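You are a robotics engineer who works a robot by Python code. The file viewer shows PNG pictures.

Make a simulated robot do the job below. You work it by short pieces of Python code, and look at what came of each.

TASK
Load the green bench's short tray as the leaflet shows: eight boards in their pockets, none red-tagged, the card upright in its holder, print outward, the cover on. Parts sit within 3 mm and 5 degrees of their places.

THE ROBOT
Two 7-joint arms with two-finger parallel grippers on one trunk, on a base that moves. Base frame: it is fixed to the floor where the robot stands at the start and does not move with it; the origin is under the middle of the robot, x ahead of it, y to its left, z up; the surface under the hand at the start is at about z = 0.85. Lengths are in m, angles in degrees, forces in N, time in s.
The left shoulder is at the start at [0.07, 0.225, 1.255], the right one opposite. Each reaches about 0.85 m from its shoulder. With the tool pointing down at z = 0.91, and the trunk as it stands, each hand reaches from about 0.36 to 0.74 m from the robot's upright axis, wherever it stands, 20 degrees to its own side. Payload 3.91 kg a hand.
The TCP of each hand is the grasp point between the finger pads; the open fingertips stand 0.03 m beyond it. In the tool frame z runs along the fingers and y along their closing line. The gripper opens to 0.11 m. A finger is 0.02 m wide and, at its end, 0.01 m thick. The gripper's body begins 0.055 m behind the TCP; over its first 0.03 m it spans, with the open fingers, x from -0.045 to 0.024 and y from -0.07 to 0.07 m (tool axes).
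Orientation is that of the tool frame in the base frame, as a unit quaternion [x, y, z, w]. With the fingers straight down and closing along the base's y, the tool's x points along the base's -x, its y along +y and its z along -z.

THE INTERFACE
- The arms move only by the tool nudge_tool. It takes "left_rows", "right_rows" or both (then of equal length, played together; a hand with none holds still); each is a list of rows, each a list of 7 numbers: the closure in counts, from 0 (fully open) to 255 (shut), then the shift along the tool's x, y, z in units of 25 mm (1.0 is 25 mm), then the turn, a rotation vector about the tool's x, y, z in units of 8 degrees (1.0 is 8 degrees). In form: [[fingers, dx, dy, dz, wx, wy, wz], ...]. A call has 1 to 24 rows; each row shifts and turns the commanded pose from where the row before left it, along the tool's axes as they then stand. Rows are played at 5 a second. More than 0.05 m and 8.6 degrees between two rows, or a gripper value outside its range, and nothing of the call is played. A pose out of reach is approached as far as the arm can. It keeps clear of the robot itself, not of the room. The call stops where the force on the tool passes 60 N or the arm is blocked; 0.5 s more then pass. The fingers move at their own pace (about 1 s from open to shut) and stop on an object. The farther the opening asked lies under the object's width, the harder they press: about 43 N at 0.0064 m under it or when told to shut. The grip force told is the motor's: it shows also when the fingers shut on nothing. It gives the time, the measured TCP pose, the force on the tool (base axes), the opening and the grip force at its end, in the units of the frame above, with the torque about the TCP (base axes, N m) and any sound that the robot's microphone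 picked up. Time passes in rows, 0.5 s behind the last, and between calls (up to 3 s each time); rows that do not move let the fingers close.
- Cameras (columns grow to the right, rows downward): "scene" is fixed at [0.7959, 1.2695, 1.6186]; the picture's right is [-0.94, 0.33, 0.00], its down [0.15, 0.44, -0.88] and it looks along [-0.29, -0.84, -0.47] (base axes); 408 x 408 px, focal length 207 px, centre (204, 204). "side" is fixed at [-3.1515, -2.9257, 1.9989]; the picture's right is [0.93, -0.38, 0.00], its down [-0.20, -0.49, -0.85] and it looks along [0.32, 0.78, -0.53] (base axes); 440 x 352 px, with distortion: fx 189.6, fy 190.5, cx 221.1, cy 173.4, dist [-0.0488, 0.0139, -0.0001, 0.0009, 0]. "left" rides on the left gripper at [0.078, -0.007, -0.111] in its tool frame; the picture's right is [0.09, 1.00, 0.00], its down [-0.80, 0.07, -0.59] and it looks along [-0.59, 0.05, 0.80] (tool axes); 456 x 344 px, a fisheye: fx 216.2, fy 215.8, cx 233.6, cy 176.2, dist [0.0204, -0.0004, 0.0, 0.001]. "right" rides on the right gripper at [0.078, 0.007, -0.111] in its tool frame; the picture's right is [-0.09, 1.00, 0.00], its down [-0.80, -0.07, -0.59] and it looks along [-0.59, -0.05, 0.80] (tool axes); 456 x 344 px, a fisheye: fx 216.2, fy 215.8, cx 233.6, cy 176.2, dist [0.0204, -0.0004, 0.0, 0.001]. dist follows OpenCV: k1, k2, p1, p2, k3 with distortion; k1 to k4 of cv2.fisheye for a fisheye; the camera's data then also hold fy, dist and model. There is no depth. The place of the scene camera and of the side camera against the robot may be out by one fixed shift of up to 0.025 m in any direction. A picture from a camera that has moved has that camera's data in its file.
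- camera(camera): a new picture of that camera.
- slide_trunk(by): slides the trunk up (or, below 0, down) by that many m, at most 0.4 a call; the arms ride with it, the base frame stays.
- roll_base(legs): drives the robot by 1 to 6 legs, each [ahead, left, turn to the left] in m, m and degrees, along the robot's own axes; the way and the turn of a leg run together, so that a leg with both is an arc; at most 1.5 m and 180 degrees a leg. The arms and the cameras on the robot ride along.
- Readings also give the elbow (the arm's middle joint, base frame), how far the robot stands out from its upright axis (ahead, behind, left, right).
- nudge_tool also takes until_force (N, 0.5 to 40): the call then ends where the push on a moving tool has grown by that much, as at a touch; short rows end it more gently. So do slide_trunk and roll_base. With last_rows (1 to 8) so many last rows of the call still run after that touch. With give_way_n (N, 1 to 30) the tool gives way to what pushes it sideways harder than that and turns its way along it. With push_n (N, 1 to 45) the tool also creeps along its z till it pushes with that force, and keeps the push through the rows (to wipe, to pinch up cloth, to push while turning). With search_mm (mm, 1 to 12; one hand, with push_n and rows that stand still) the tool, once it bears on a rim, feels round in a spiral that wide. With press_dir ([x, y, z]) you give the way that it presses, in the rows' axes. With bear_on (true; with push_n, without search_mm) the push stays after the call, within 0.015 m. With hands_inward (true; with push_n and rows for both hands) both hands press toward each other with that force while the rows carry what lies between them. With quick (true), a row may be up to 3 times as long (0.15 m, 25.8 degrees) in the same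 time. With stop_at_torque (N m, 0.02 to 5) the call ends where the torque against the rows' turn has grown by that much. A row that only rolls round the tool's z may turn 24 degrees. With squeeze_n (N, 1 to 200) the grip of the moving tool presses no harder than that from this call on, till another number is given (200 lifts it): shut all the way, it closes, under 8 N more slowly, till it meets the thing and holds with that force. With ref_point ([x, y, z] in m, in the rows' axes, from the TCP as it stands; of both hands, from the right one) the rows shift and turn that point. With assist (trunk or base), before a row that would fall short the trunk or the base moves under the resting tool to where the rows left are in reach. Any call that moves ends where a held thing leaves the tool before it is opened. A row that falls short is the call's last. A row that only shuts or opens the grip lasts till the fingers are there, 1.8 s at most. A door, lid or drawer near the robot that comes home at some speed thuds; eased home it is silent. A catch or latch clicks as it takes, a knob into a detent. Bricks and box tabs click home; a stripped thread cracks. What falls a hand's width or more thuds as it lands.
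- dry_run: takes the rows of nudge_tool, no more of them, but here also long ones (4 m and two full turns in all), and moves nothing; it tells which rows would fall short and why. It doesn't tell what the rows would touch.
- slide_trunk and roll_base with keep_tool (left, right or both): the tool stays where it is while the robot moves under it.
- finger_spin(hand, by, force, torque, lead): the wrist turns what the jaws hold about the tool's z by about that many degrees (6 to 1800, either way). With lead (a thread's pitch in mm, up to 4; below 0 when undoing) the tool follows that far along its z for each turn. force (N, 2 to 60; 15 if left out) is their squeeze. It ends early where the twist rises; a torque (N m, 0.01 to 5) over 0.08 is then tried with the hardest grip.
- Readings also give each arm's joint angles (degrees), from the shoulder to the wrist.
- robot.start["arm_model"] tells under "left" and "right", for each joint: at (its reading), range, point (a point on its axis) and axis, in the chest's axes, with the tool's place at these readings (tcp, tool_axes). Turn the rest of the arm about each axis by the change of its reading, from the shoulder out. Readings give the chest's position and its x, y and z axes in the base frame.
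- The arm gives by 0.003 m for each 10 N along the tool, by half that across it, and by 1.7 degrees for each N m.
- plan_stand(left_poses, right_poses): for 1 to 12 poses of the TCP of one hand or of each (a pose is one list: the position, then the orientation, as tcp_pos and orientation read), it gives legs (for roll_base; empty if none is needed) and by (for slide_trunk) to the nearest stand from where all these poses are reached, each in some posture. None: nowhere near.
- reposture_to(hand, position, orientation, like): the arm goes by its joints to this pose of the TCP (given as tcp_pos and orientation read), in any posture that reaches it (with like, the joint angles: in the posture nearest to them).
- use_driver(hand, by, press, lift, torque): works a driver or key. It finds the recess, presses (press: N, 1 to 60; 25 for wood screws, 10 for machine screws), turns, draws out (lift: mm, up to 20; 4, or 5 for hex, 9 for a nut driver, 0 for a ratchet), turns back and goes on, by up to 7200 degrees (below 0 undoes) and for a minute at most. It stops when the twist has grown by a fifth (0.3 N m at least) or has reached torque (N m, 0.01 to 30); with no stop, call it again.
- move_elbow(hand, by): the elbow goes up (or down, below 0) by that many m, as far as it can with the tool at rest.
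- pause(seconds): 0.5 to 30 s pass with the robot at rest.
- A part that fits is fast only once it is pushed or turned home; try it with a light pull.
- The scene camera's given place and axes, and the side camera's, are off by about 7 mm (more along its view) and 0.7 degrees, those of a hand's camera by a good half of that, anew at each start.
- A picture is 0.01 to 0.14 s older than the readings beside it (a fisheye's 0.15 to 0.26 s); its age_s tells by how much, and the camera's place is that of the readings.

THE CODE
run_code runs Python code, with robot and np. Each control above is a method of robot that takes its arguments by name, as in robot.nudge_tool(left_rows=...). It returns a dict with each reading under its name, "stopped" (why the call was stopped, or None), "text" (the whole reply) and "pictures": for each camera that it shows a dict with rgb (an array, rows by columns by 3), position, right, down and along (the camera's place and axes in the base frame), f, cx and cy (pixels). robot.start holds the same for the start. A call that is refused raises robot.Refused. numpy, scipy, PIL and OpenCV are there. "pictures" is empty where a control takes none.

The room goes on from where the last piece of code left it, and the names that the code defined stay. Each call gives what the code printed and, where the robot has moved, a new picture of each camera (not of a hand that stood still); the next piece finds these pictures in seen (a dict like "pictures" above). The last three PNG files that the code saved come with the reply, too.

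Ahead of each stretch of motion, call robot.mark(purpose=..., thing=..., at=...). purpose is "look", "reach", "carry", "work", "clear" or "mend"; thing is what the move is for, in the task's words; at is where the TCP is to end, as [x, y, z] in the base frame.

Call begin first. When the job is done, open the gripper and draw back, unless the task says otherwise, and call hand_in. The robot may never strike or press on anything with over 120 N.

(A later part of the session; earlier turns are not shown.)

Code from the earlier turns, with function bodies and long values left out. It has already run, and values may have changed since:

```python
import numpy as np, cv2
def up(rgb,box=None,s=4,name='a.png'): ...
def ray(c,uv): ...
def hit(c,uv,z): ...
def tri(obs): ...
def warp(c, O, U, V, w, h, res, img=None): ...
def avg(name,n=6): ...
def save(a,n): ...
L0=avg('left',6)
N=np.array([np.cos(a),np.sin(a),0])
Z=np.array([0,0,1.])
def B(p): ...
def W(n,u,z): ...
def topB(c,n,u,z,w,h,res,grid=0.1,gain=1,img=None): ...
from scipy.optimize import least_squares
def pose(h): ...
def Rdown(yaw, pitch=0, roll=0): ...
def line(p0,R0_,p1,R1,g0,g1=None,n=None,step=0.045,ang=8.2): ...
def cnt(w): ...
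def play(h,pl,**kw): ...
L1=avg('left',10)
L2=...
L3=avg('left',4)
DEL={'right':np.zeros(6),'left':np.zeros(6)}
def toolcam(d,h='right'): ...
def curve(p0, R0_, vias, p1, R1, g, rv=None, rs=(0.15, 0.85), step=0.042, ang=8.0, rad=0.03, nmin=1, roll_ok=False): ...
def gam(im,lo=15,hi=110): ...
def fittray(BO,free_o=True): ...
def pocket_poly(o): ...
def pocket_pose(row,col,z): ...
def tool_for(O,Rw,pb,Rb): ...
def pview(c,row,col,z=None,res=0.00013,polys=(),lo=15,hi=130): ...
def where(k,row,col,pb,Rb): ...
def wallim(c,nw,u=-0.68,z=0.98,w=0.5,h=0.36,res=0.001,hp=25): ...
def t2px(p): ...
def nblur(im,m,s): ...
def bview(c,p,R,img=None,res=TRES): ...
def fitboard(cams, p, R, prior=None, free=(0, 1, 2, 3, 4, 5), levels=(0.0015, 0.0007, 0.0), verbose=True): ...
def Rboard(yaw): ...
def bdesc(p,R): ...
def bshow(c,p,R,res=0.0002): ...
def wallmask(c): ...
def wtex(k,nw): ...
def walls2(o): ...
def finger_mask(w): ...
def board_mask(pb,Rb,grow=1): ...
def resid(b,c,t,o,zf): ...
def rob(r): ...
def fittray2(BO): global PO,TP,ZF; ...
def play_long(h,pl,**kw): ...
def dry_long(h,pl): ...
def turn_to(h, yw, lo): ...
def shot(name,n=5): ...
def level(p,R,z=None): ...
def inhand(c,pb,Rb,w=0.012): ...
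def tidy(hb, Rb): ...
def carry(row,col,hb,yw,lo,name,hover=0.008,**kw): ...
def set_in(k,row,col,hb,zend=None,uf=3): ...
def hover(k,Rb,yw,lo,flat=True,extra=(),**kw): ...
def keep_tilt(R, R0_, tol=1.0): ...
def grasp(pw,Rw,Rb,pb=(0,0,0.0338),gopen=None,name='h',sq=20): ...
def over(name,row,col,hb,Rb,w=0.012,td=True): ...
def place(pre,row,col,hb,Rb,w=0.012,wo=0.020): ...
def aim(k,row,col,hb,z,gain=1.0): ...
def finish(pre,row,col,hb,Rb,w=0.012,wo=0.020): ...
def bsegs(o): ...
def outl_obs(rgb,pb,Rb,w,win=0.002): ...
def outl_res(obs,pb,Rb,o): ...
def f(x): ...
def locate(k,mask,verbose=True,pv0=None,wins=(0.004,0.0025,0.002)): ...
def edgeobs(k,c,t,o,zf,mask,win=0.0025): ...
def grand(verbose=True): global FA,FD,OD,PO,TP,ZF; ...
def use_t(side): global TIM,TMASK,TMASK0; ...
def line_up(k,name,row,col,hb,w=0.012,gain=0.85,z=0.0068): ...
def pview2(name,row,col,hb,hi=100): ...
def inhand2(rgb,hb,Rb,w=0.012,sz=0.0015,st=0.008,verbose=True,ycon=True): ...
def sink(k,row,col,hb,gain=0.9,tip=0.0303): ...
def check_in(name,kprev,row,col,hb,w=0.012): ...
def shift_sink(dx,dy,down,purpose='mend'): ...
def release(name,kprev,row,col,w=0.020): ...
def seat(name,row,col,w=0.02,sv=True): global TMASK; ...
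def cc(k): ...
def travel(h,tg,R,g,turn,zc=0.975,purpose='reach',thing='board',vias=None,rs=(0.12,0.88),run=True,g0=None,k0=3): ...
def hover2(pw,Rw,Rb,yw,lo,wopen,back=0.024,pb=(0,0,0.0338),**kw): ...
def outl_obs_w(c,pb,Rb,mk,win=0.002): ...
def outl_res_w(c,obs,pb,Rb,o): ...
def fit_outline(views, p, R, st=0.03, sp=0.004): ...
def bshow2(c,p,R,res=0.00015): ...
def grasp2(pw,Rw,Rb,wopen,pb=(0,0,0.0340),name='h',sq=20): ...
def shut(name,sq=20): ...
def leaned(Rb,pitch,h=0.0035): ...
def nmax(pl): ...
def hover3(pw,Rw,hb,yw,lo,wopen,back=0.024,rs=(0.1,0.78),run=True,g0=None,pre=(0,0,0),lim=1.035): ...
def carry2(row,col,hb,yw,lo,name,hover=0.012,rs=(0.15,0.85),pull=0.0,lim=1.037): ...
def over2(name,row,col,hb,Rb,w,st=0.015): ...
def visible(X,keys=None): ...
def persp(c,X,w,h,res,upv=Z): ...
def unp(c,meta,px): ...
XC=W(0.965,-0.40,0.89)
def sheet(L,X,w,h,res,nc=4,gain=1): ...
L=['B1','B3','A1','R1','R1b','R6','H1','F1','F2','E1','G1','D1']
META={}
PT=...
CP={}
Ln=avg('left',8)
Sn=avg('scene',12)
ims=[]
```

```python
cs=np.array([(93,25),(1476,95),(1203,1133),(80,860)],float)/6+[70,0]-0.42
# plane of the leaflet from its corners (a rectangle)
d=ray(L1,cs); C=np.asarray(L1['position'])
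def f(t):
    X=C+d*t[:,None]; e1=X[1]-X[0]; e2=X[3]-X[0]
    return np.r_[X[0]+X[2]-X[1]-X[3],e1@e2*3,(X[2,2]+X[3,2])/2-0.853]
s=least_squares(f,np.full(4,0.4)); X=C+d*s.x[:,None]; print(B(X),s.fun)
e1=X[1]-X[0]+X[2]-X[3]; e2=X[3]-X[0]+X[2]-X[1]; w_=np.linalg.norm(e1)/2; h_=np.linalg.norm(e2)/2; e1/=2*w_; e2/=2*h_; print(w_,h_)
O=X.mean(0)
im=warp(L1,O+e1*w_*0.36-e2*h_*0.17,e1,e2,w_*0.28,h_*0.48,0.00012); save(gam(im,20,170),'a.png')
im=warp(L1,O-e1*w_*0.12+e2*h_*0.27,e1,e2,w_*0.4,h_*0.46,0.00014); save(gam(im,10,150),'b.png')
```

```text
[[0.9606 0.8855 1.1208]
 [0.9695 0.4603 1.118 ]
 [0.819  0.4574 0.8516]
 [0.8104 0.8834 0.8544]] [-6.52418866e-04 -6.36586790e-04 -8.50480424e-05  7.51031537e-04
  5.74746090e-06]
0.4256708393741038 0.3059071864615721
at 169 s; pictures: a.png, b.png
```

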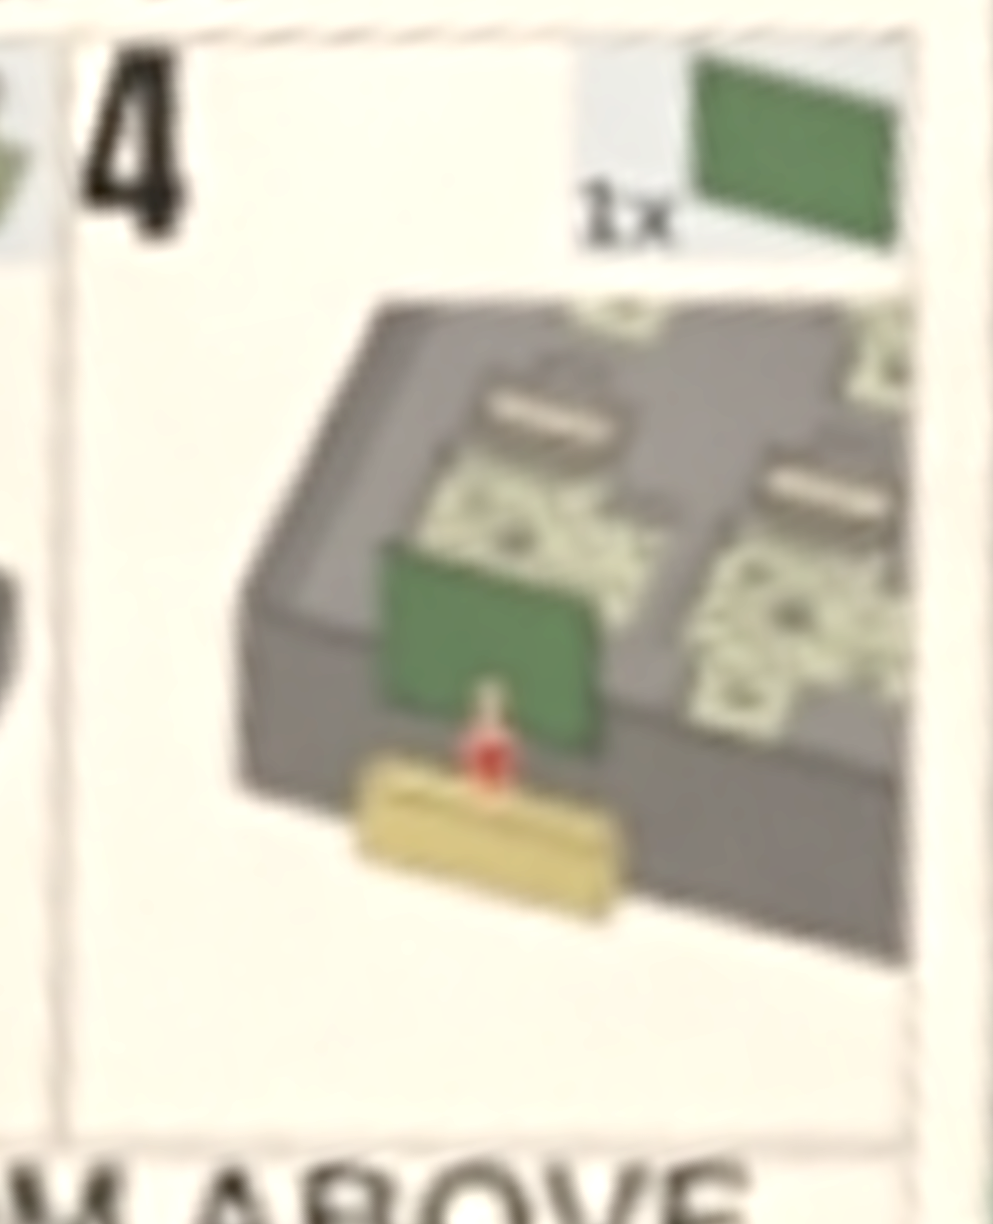

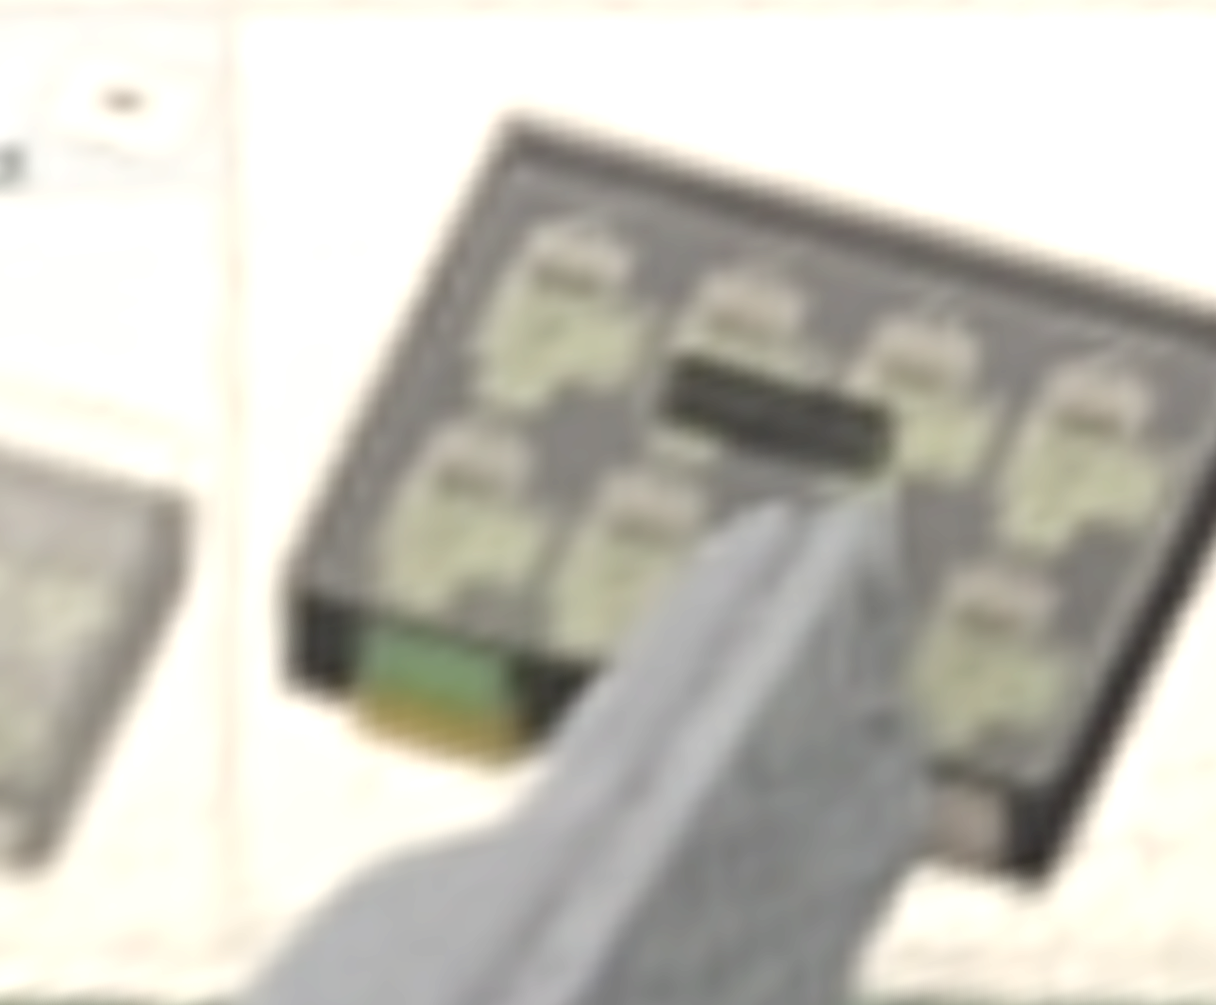

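```python
ML=np.array([W(0.80,-0.333,0.85),W(0.95,-0.29,1.11),W(0.875,0.12,1.11),W(0.72,0.08,0.85)])
a_,b_=np.meshgrid(np.linspace(0,1,40),np.linspace(0,1,40)); a_=a_.ravel()[:,None]; b_=b_.ravel()[:,None]
MLP=(1-b_)*((1-a_)*ML[0]+a_*ML[1])+b_*((1-a_)*ML[3]+a_*ML[2])
BOX=[((-0.047,-0.062,-0.11),(0.026,0.062,-0.055)),((0.0,-0.03,-0.14),(0.103,0.03,-0.09)),((-0.05,-0.05,-0.26),(0.05,0.05,-0.11)),((-0.012,-0.03,-0.055),(0.012,0.03,0.031))]
def clear(pl,P,extra=()):
    out=[]
    for p_,R_,_ in pl:
        Q=R_.inv().apply(P-p_); out.append(min(np.linalg.norm(np.maximum(np.maximum(np.array(lo)-Q,Q-np.array(hi)),0),axis=1).min() for lo,hi in list(BOX)+list(extra)))
    return np.round(out,3)
CT=(CP['TL']+CP['TR']+CP['BL']+CP['BR'])/4; CT[2]=0.912; print(B(CT))
Rc=Rdown(101); pg=CT+Z*(0.0305-0.006); ph=pg+Z*0.021
p0,R0_=pose('right'); a_=p0.copy(); a_[2]=0.975
vias=[a_,W(0.79,-0.435,0.985),ph+W(-0.012,-0.004,0.025)]
pl=curve(p0,R0_,vias,ph,Rc,cnt(0.02),rv=turn_to('right',101,90),rad=0.04)
print(clear(pl,MLP),nmax(pl+[(pg,Rc,0)])); print(dry_long('right',pl+[(pg,Rc,cnt(0.02))]))
print([B(x[0]).tolist() for x in pl])
```

```text
[ 0.9651 -0.4059  0.912 ]
[0.233 0.233 0.213 0.192 0.172 0.152 0.131 0.111 0.095 0.091 0.082 0.068
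 0.065 0.066 0.066 0.064] 1.0308794286210792
every row is in reach
[[0.5094, -0.1776, 0.9431], [0.5213, -0.1886, 0.9712], [0.5511, -0.2159, 0.9765], [0.5813, -0.2436, 0.9776], [0.6116, -0.2714, 0.9786], [0.6419, -0.2992, 0.9797], [0.6721, -0.3269, 0.9808], [0.7024, -0.3547, 0.9819], [0.7327, -0.3824, 0.983], [0.763, -0.4101, 0.984], [0.7993, -0.4284, 0.9846], [0.8401, -0.4273, 0.9842], [0.8807, -0.421, 0.9836], [0.9213, -0.4148, 0.9828], [0.9538, -0.4091, 0.9747], [0.9651, -0.4059, 0.9575]]
at 169 s; pictures: scene, side
```

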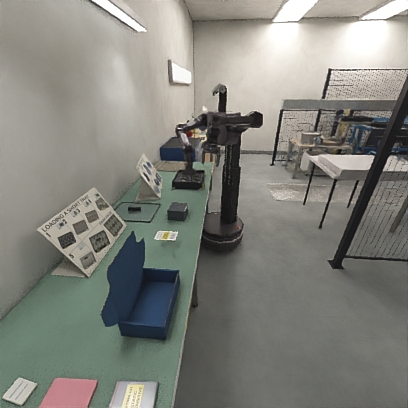

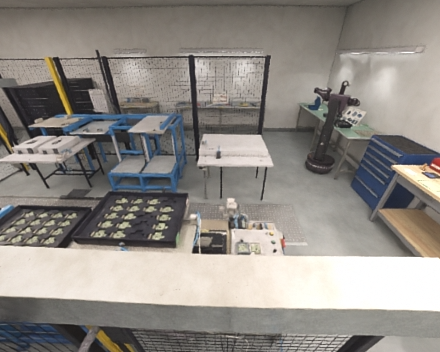

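```python
ph=pg+Z*0.021-N*0.002
vias=[a_,W(0.79,-0.435,0.985),ph+W(-0.012,-0.004,0.025)]
r=travel('right',ph,Rc,cnt(0.02),turn_to('right',101,90),purpose='reach',thing='card',vias=vias)
c=shot('K1',8); up(c['rgb'],None,2,'a.png'); up(c['rgb'],(160,40,310,220),6,'b.png')
```

```text
16 rows; every row is in reach
right t 172.6 B [ 0.9691 -0.4033  0.9597] yaw 100.75 z [-2.7e-03 -9.0e-04 -1.0e+00] w 0.0203 gf 0.0 F [0.3, 0.2, 0.1] q [81.4, 20.9, -140.9, 18.3, -56.2, 45.9, 49.3] stop None
at 173 s; pictures: scene, right, side, a.png, b.png
```

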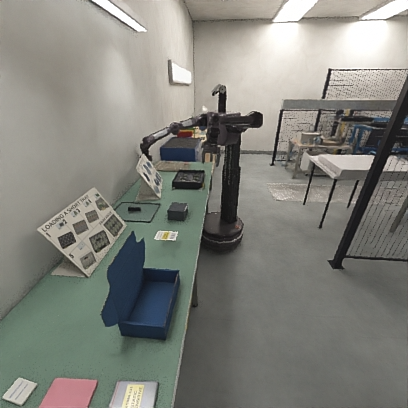

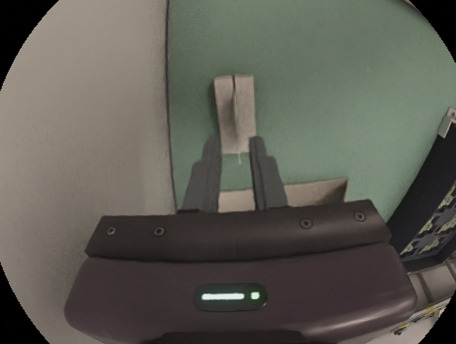

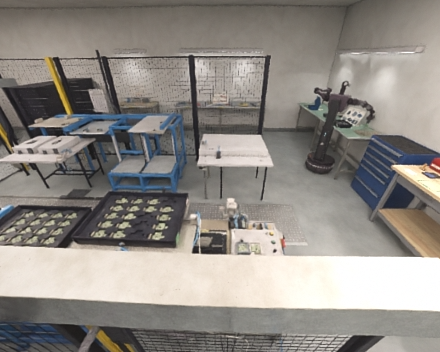

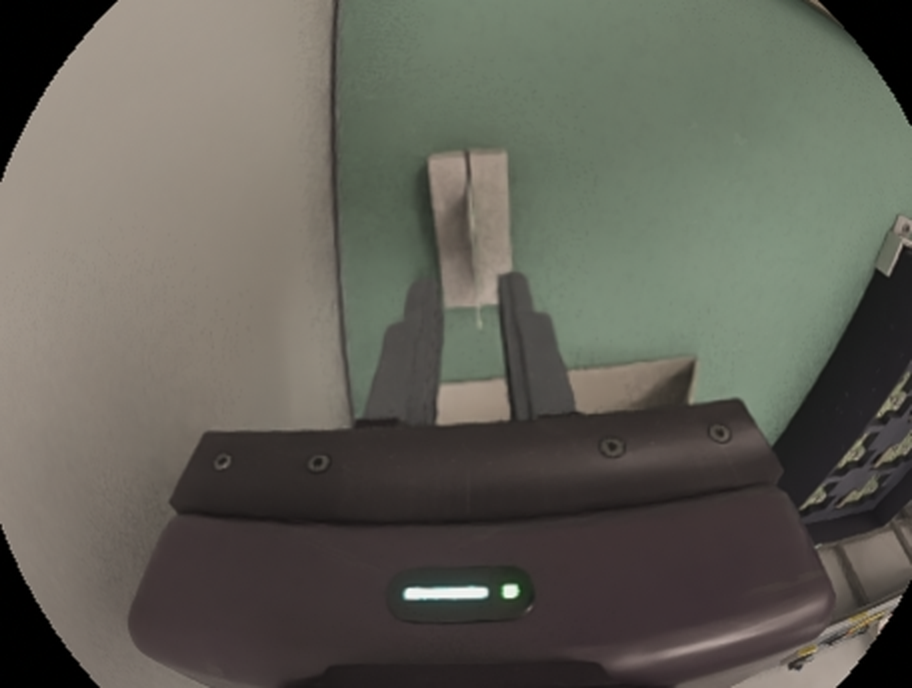

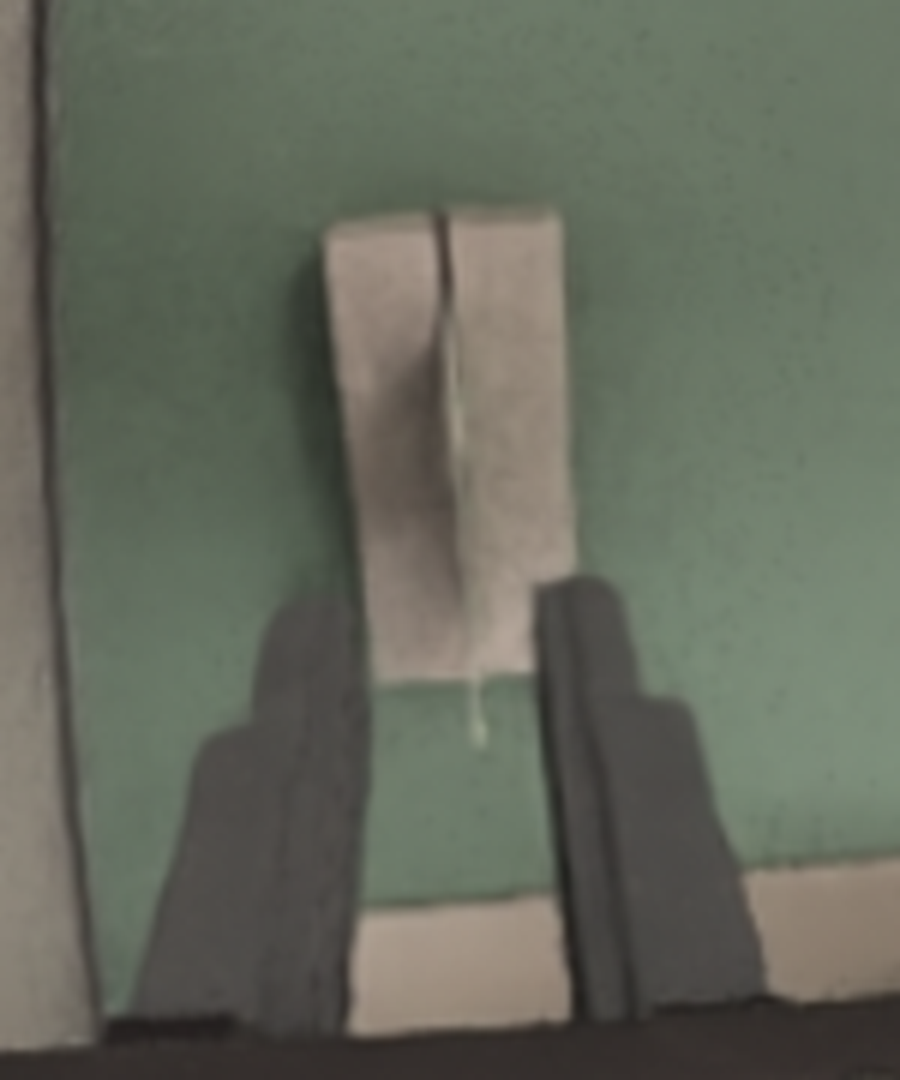

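```python
def px(box,s,xy): return np.array(box[:2])+(np.array(xy,float)+.5)/s-.5
bx=(160,40)
c=cc('K1')
for nm,xy,z in(('far top',(481,746),0.912),('mid top',(466,560),0.912),('near top?',(457,400),0.912),('slot near',(441,230),0.8695),('card at slot',(447,315),0.8695),('st nl',(326,240),0.8695),('st nr',(560,222),0.8695),('st fl',(372,682),0.8695),('st far',(533,675),0.8695)):
    X=hit(c,px(bx,6,xy),z); p0,R0_=pose('right'); print(nm,B(X),'tool',np.round(R0_.inv().apply(X-p0)*1000,1))
o=PT['TL']; X,res=tri([(cc(k),unp(cc(k),META[k],q)) for k,q in o.items()]+[(c,px(bx,6,(481,745)))]*3); print(B(X),np.round(res,1).tolist())
save(topB(c,0.965,-0.405,0.912,0.1,0.06,0.0001,grid=0.01,gain=1.3),'a.png')
up(gam(c['rgb'],60,190).astype(np.uint8),(215,70,260,170),12,'b.png')
```

```text
far top [ 0.9612 -0.3813  0.912 ] tool [-23.1   3.6  47.7]
mid top [ 0.9665 -0.4108  0.912 ] tool [ 6.9  3.8 47.7]
near top? [ 0.97  -0.433  0.912] tool [29.4  4.5 47.7]
slot near [ 0.9733 -0.4467  0.8695] tool [43.4  3.7 90.2]
card at slot [ 0.9711 -0.4332  0.8695] tool [29.7  3.4 90.2]
st nl [ 0.9906 -0.4436  0.8695] tool [ 43.6 -13.8  90.2]
st nr [ 0.9556 -0.4499  0.8695] tool [43.3 21.8 90.3]
st fl [ 0.9779 -0.3654  0.8695] tool [-35.6 -15.9  90.1]
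st far [ 0.9494 -0.3696  0.8695] tool [-36.8  12.9  90.2]
[ 0.9601 -0.3792  0.911 ] [[-1.4, 0.2], [-0.1, -0.1], [-0.1, -0.5], [-0.4, -0.4], [0.0, 0.5], [0.8, 1.6], [0.8, 1.6], [0.8, 1.6]]
at 173 s; pictures: a.png, b.png
```

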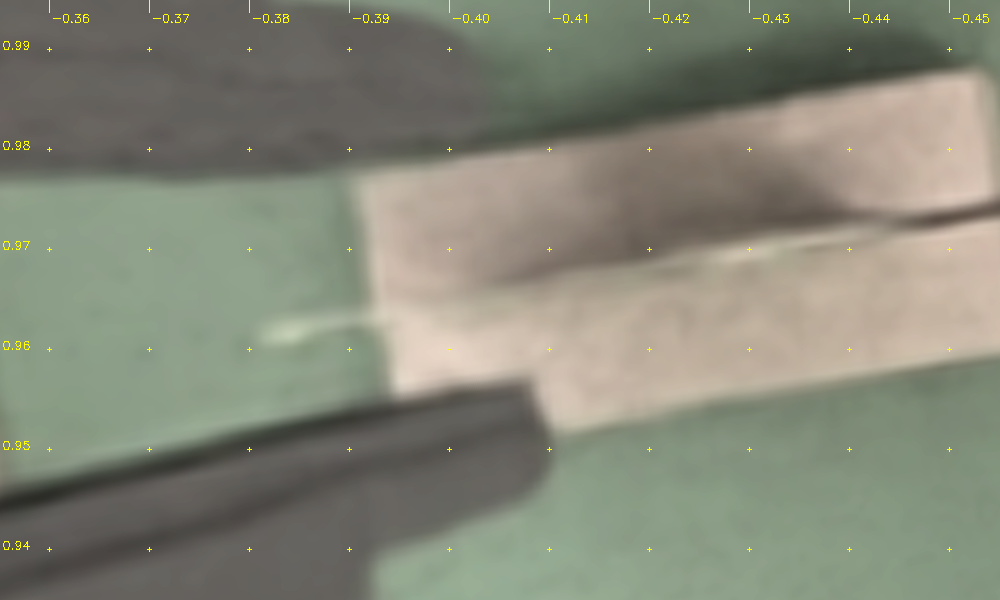

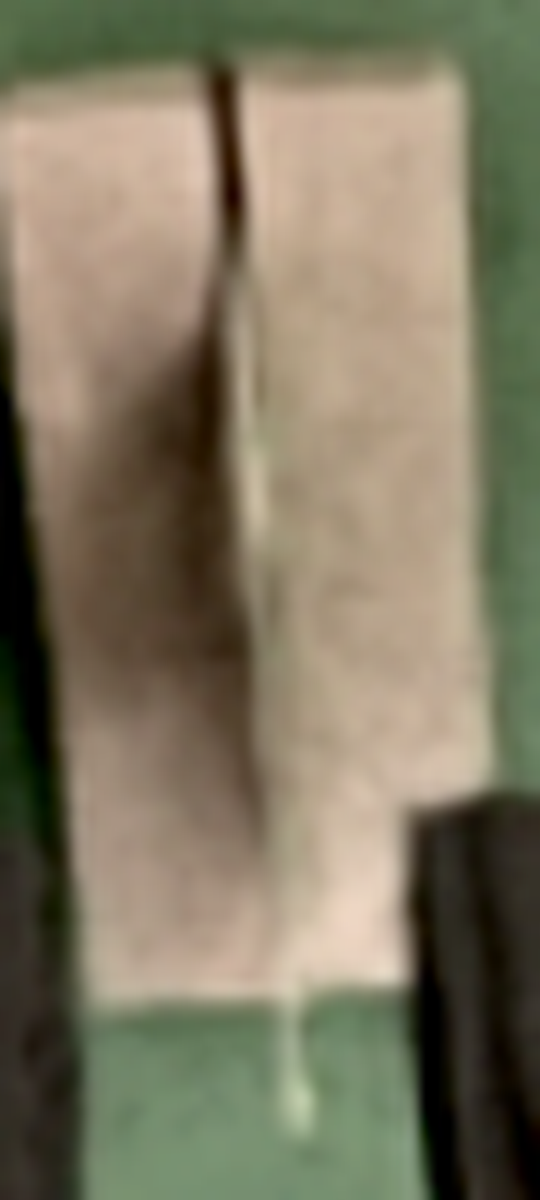

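```python
p0,R0_=pose('right'); pgk=p0+R0_.apply([0.0035,0.0034,0.0243]); pm=p0+R0_.apply([0.0033,0.0033,0.012])
pl=line(p0,R0_,pm,R0_,cnt(0.014),n=2)+line(pm,R0_,pgk,R0_,cnt(0.014),n=2)
robot.mark(purpose='reach',thing='card',at=[float(x) for x in pgk])
r=play('right',pl,until_force=4)
c=shot('K2',8); up(gam(c['rgb'],30,190).astype(np.uint8),(195,60,275,190),9,'b.png')
```

```text
right t 174.5 B [ 0.9643 -0.4098  0.9326] yaw 100.75 z [ 9.0e-04 -2.7e-03 -1.0e+00] w 0.0143 gf 0.1 F [0.0, -0.2, -0.1] q [78.5, 21.3, -138.8, 18.0, -54.4, 43.4, 49.6] stop None
at 174 s; pictures: scene, right, side, b.png
```

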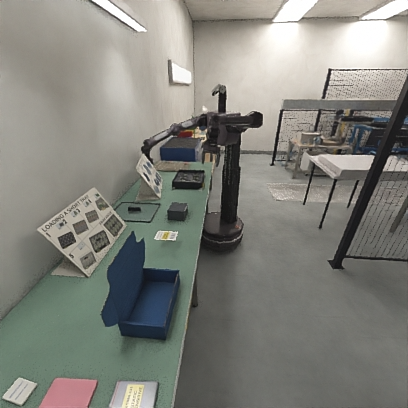

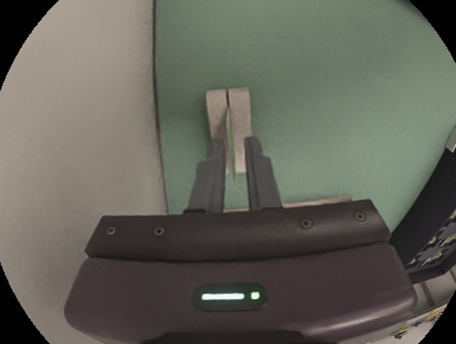

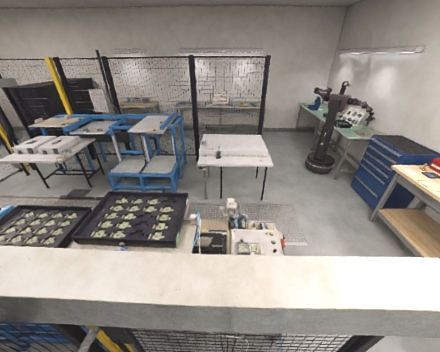

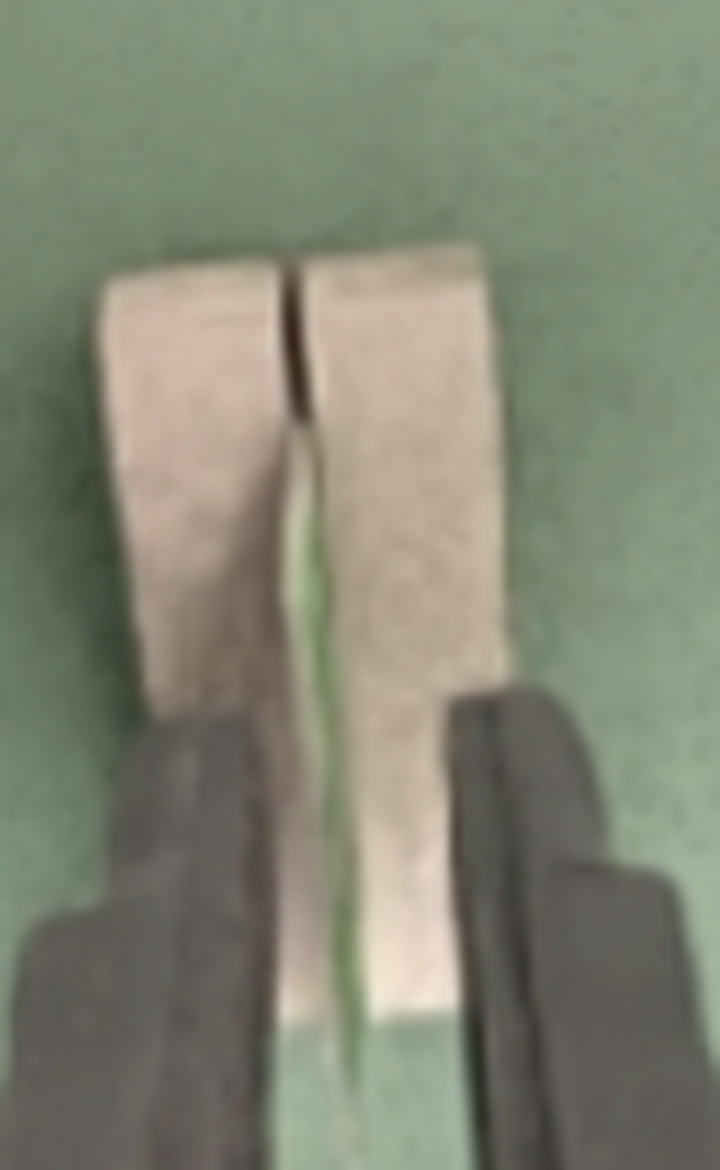

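```python
tc=toolcam(DEL['right']); tc['rgb']=c['rgb']; bx=(195,60)
up(gam(c['rgb'],30,190).astype(np.uint8),(210,95,260,205),10,'b.png')
def onz(uv,z): 
    d=ray(tc,uv); return tc['position']+d*(z-tc['position'][2])/d[2]
def onx(uv,x):
    d=ray(tc,uv); return tc['position']+d*(x-tc['position'][0])/d[0]
for zs in(0.063,0.0645,0.066):
    print('stand z',zs)
    for nm,xy in(('nl',(101,322)),('nr',(489,286)),('slot near',(293,303)),('card at slot',(302,425)),('far l',(285,1023)),('far r',(450,1012))):
        print('  ',nm,np.round(onz(px(bx,9,xy),zs)*1000,1))
for x in(0.024,0.025,0.026,0.027): print(x,np.round(onx(px(bx,9,(291,585)),x)*1000,1))
im=warp(tc,np.array([0,0,0.022]),np.array([0,1.,0]),np.array([-1.,0,0]),0.03,0.09,0.0001); im=np.ascontiguousarray(gam(im,30,190).astype(np.uint8))
for y in range(0,301,50): cv2.line(im,(y,0),(y,10),(255,255,0),1)
cv2.line(im,(150,0),(150,900),(255,0,0),1)
for x in range(50,900,100): cv2.line(im,(0,x),(12,x),(255,255,0),1); cv2.putText(im,'%d'%((450-x)/10),(14,x+4),0,0.4,(255,255,0),1)
save(im,'a.png')
```

```text
stand z 0.063
   nl [ 34.3 -20.6  63. ]
   nr [34.3 14.9 63. ]
   slot near [34.2 -2.9 63. ]
   card at slot [22.3 -3.3 63. ]
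   far l [-46.2 -12.4  63. ]
   far r [-46.4   6.   63. ]
stand z 0.0645
   nl [ 33.9 -20.8  64.5]
   nr [33.9 15.  64.5]
   slot near [33.8 -3.  64.5]
   card at slot [21.8 -3.4 64.5]
   far l [-47.3 -12.6  64.5]
   far r [-47.5   6.   64.5]
stand z 0.066
   nl [ 33.6 -21.1  66. ]
   nr [33.5 15.1 66. ]
   slot near [33.4 -3.1 66. ]
   card at slot [21.3 -3.5 66. ]
   far l [-48.4 -12.8  66. ]
   far r [-48.5   6.   66. ]
0.024 [24. -3. 20.]
0.025 [25.  -2.8 17.7]
0.026 [26.  -2.7 15.3]
0.027 [27.  -2.5 12.9]
at 174 s; pictures: b.png, a.png
```

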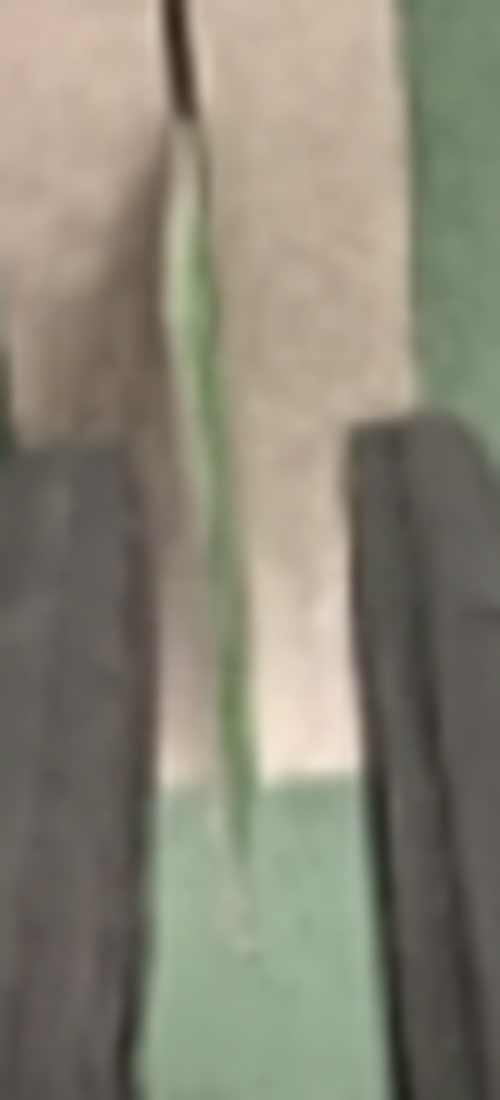

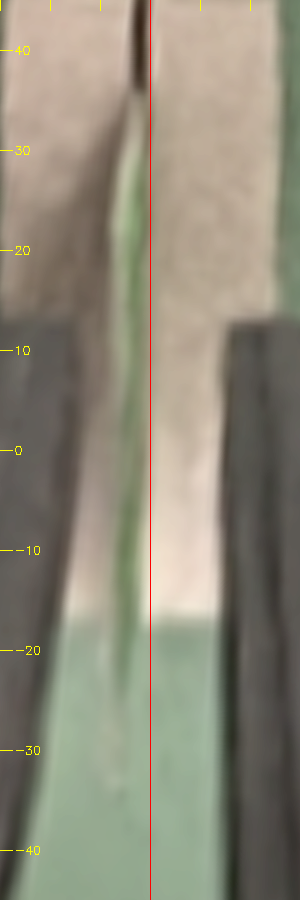

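```python
p0,R0_=pose('right'); p1=p0+R0_.apply([-0.003,-0.0025,-0.0018])
robot.mark(purpose='reach',thing='card',at=[float(x) for x in p1])
r=play('right',[(p1,R0_,cnt(0.014))])
def cardview(c,z=0.023,name='a.png'):
    tc=toolcam(DEL['right']); tc['rgb']=c['rgb']
    im=warp(tc,np.array([0,0,z]),np.array([0,1.,0]),np.array([-1.,0,0]),0.05,0.1,0.0001); im=np.ascontiguousarray(gam(im,30,190).astype(np.uint8))
    for y in range(0,501,50): cv2.line(im,(y,0),(y,10),(255,255,0),1)
    for x in range(0,1000,20): cv2.line(im,(250,x),(250,x+4),(255,0,0),1)
    for x in range(100,1000,100): cv2.line(im,(0,x),(12,x),(255,255,0),1); cv2.putText(im,'%d'%((500-x)/10),(14,x+4),0,0.4,(255,255,0),1)
    if name: save(im,name)
    return im
c=shot('K2b',8); save(np.hstack([cardview(c,0.023,None),cardview(c,0.064,None)]),'a.png'); up(gam(c['rgb'],30,190).astype(np.uint8),(195,70,275,200),8,'b.png')
```

```text
right t 175.2 B [ 0.9663 -0.406   0.9349] yaw 100.75 z [ 9.0e-04 -2.7e-03 -1.0e+00] w 0.0143 gf 0.0 F [-0.4, -0.1, 0.6] q [77.9, 19.9, -142.1, 16.1, -52.5, 46.6, 51.9] stop None
at 175 s; pictures: scene, right, side, a.png, b.png
```

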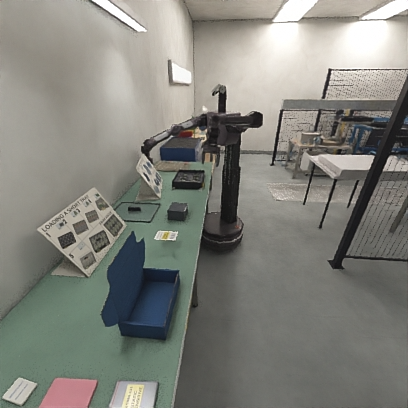

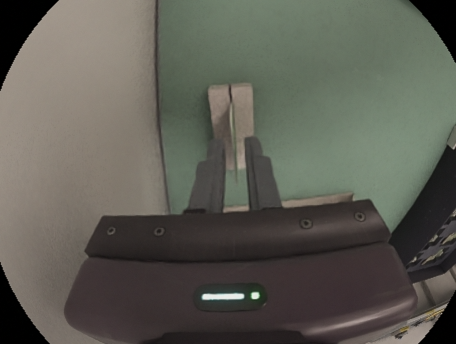

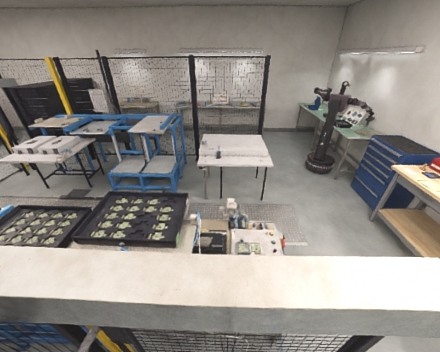

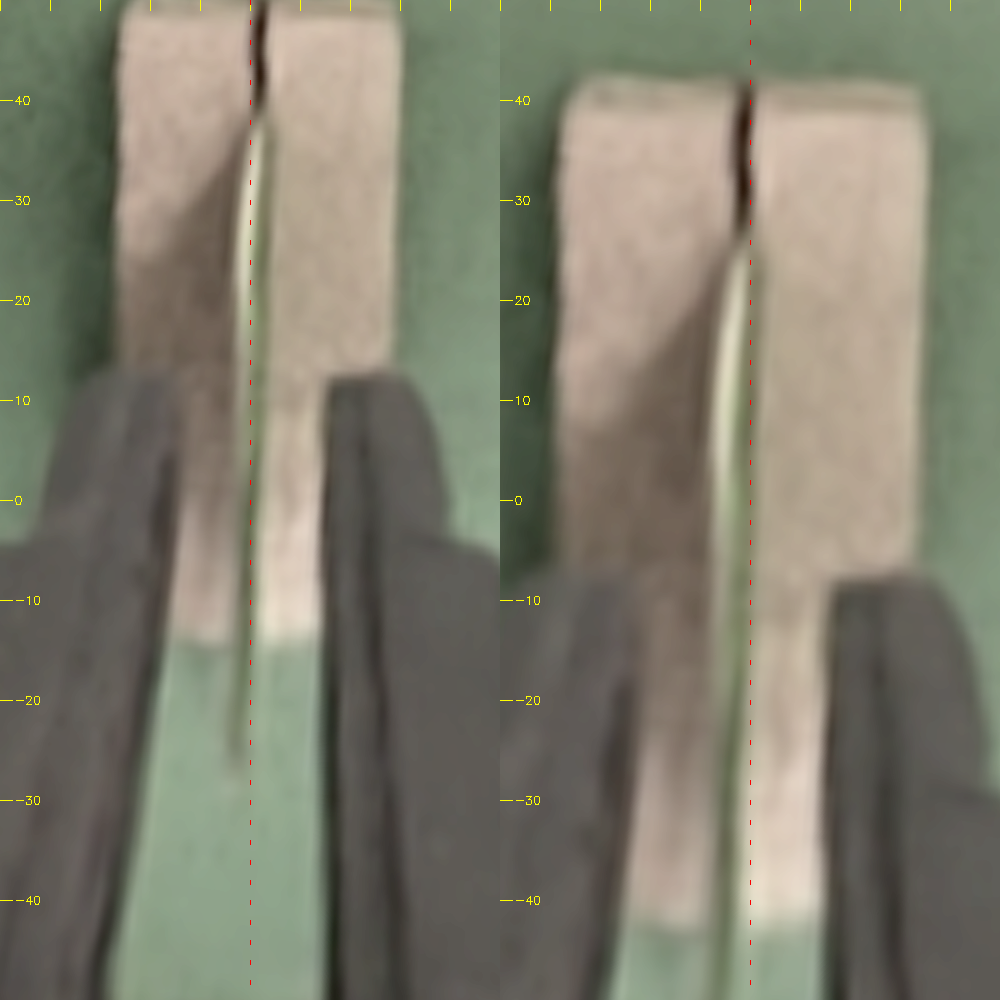

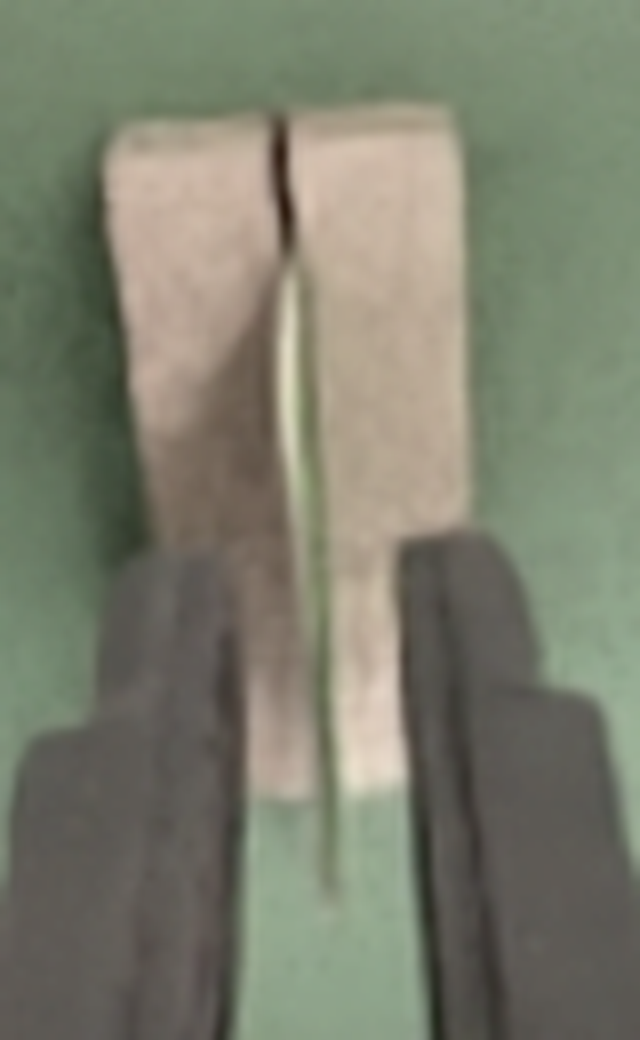

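```python
robot.mark(purpose='reach',thing='card',at=[float(x) for x in pose('right')[0]])
c=shut('K3',sq=25); save(np.hstack([cardview(c,0.0235,None),cardview(c,0.064,None)]),'a.png')
p0,R0_=pose('right'); Rh=Rdown(90.5); phh=W(0.379,-0.207,0.972)
vias=[p0+Z*0.075,W(0.78,-0.435,1.017),W(0.372,-0.21,1.02)]
pl=curve(p0,R0_,vias,phh,Rh,255,rv=turn_to('right',90.5,101),rad=0.04,rs=(0.2,0.8))
CB=[((-0.028,-0.002,0.02),(0.028,0.002,0.08))]
print(clear(pl,MLP,CB),nmax(pl)); print(dry_long('right',pl+[(W(0.388,-0.207,0.944),Rh,255)]))
print([B(x[0]).tolist() for x in pl])
```

```text
right t 176.5 B [ 0.967  -0.4067  0.9335] yaw 100.75 z [-2.7e-03 -9.0e-04 -1.0e+00] w 0.0002 gf 43.3 F [0.2, -0.1, 1.1] q [77.7, 19.6, -143.8, 15.4, -51.3, 48.4, 53.0] stop None
[0.065 0.067 0.067 0.066 0.069 0.085 0.1   0.114 0.133 0.158 0.184 0.211
 0.239 0.266 0.293 0.32  0.348 0.375 0.378 0.366] 1.033019686313802
every row is in reach
[[0.967, -0.4067, 0.954], [0.9641, -0.4071, 0.9871], [0.9341, -0.4117, 1.0097], [0.8946, -0.4176, 1.0118], [0.8552, -0.4236, 1.0136], [0.8157, -0.4295, 1.0154], [0.776, -0.4276, 1.0167], [0.7392, -0.4125, 1.0173], [0.7042, -0.3932, 1.0176], [0.6692, -0.3739, 1.0178], [0.6342, -0.3546, 1.0181], [0.5992, -0.3353, 1.0183], [0.5642, -0.316, 1.0186], [0.5292, -0.2967, 1.0188], [0.4942, -0.2774, 1.0191], [0.4593, -0.2581, 1.0194], [0.4243, -0.2388, 1.0196], [0.3896, -0.2194, 1.0172], [0.3761, -0.2083, 0.9922], [0.379, -0.207, 0.972]]
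at 176 s; pictures: scene, right, side, a.png
```

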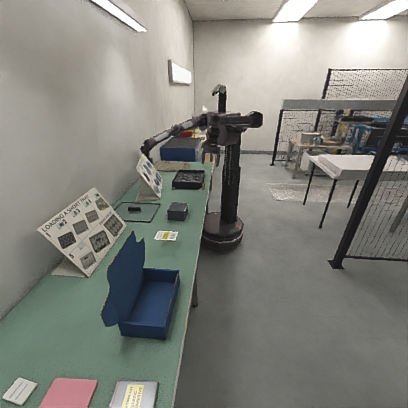

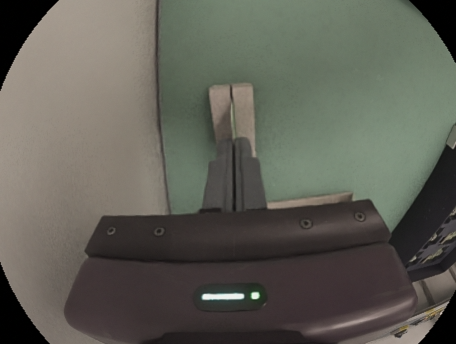

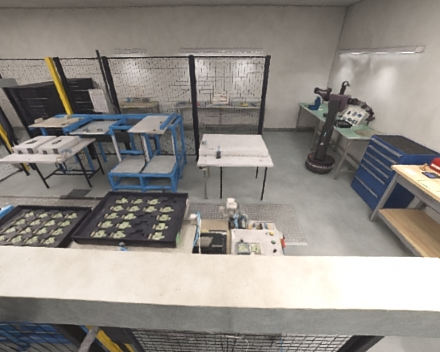

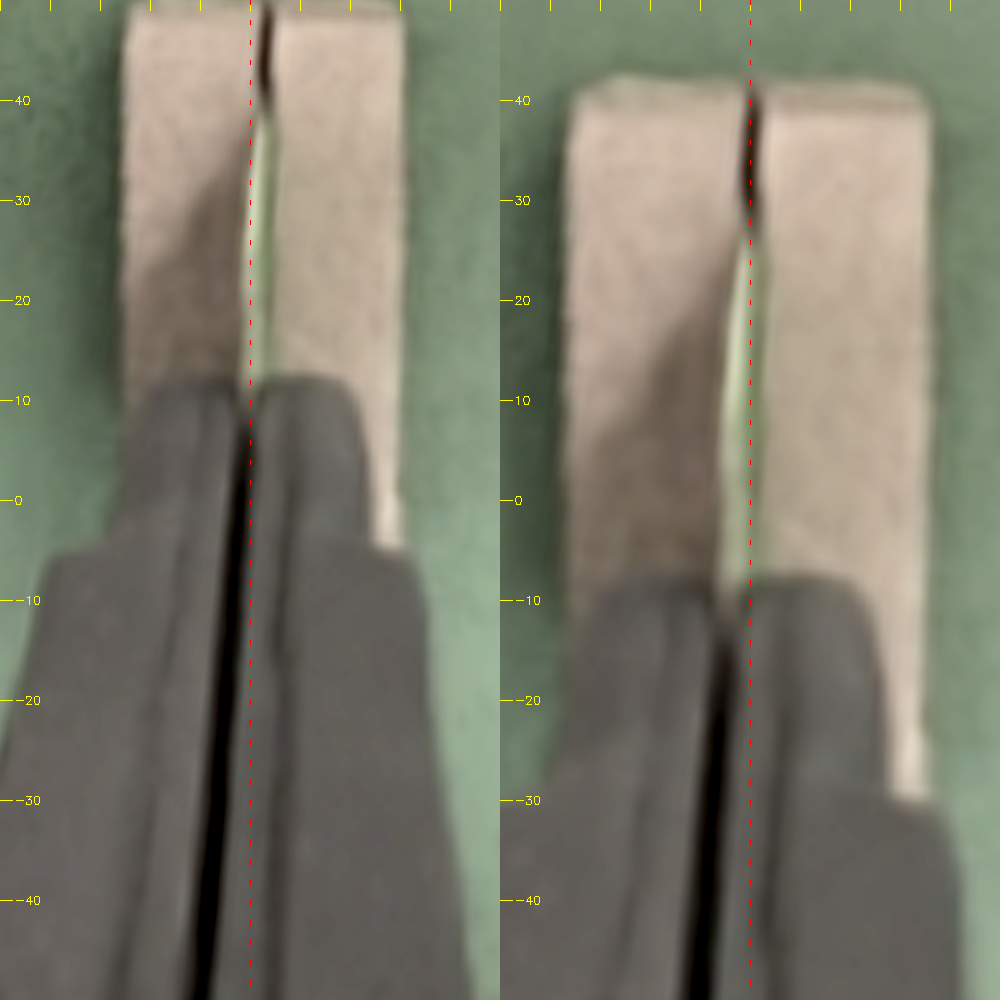

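```python
p0,R0_=pose('right'); g=255
pre=[(p0+Z*d,R0_,g) for d in(0.003,0.008,0.015,0.026)]
p1=pre[-1][0]; vias=[p0+Z*0.078-N*0.003,W(0.78,-0.435,1.017),W(0.372,-0.21,1.022)]
pl=pre+curve(p1,R0_,vias,phh,Rh,g,rv=turn_to('right',90.5,101),rad=0.035,rs=(0.2,0.8),step=0.04)
print(len(pl),clear(pl,MLP,CB).min(),[B(x[0]).tolist() for x in pl[-4:]]); t=dry_long('right',pl); print(t)
if 'every row' in t:
    robot.mark(purpose='carry',thing='card',at=[float(x) for x in phh])
    r=play_long('right',pl)
    c=shot('K4',10); up(c['rgb'],None,2,'a.png'); up(gam(c['rgb'],10,170).astype(np.uint8),(185,40,285,190),8,'b.png')
```

```text
24 0.064 [[0.4198, -0.2364, 1.0214], [0.3863, -0.2174, 1.0185], [0.3762, -0.2082, 0.9917], [0.379, -0.207, 0.972]]
every row is in reach
right t 181.7 B [ 0.3771 -0.2112  0.9698] yaw 90.89 z [ 6.0e-04 -2.8e-03 -1.0e+00] w 0.0002 gf 42.7 F [0.2, 0.1, -0.4] q [88.4, -11.8, -111.8, 87.1, -68.4, -0.7, 142.3] stop None
at 182 s; pictures: scene, right, side, a.png, b.png
```

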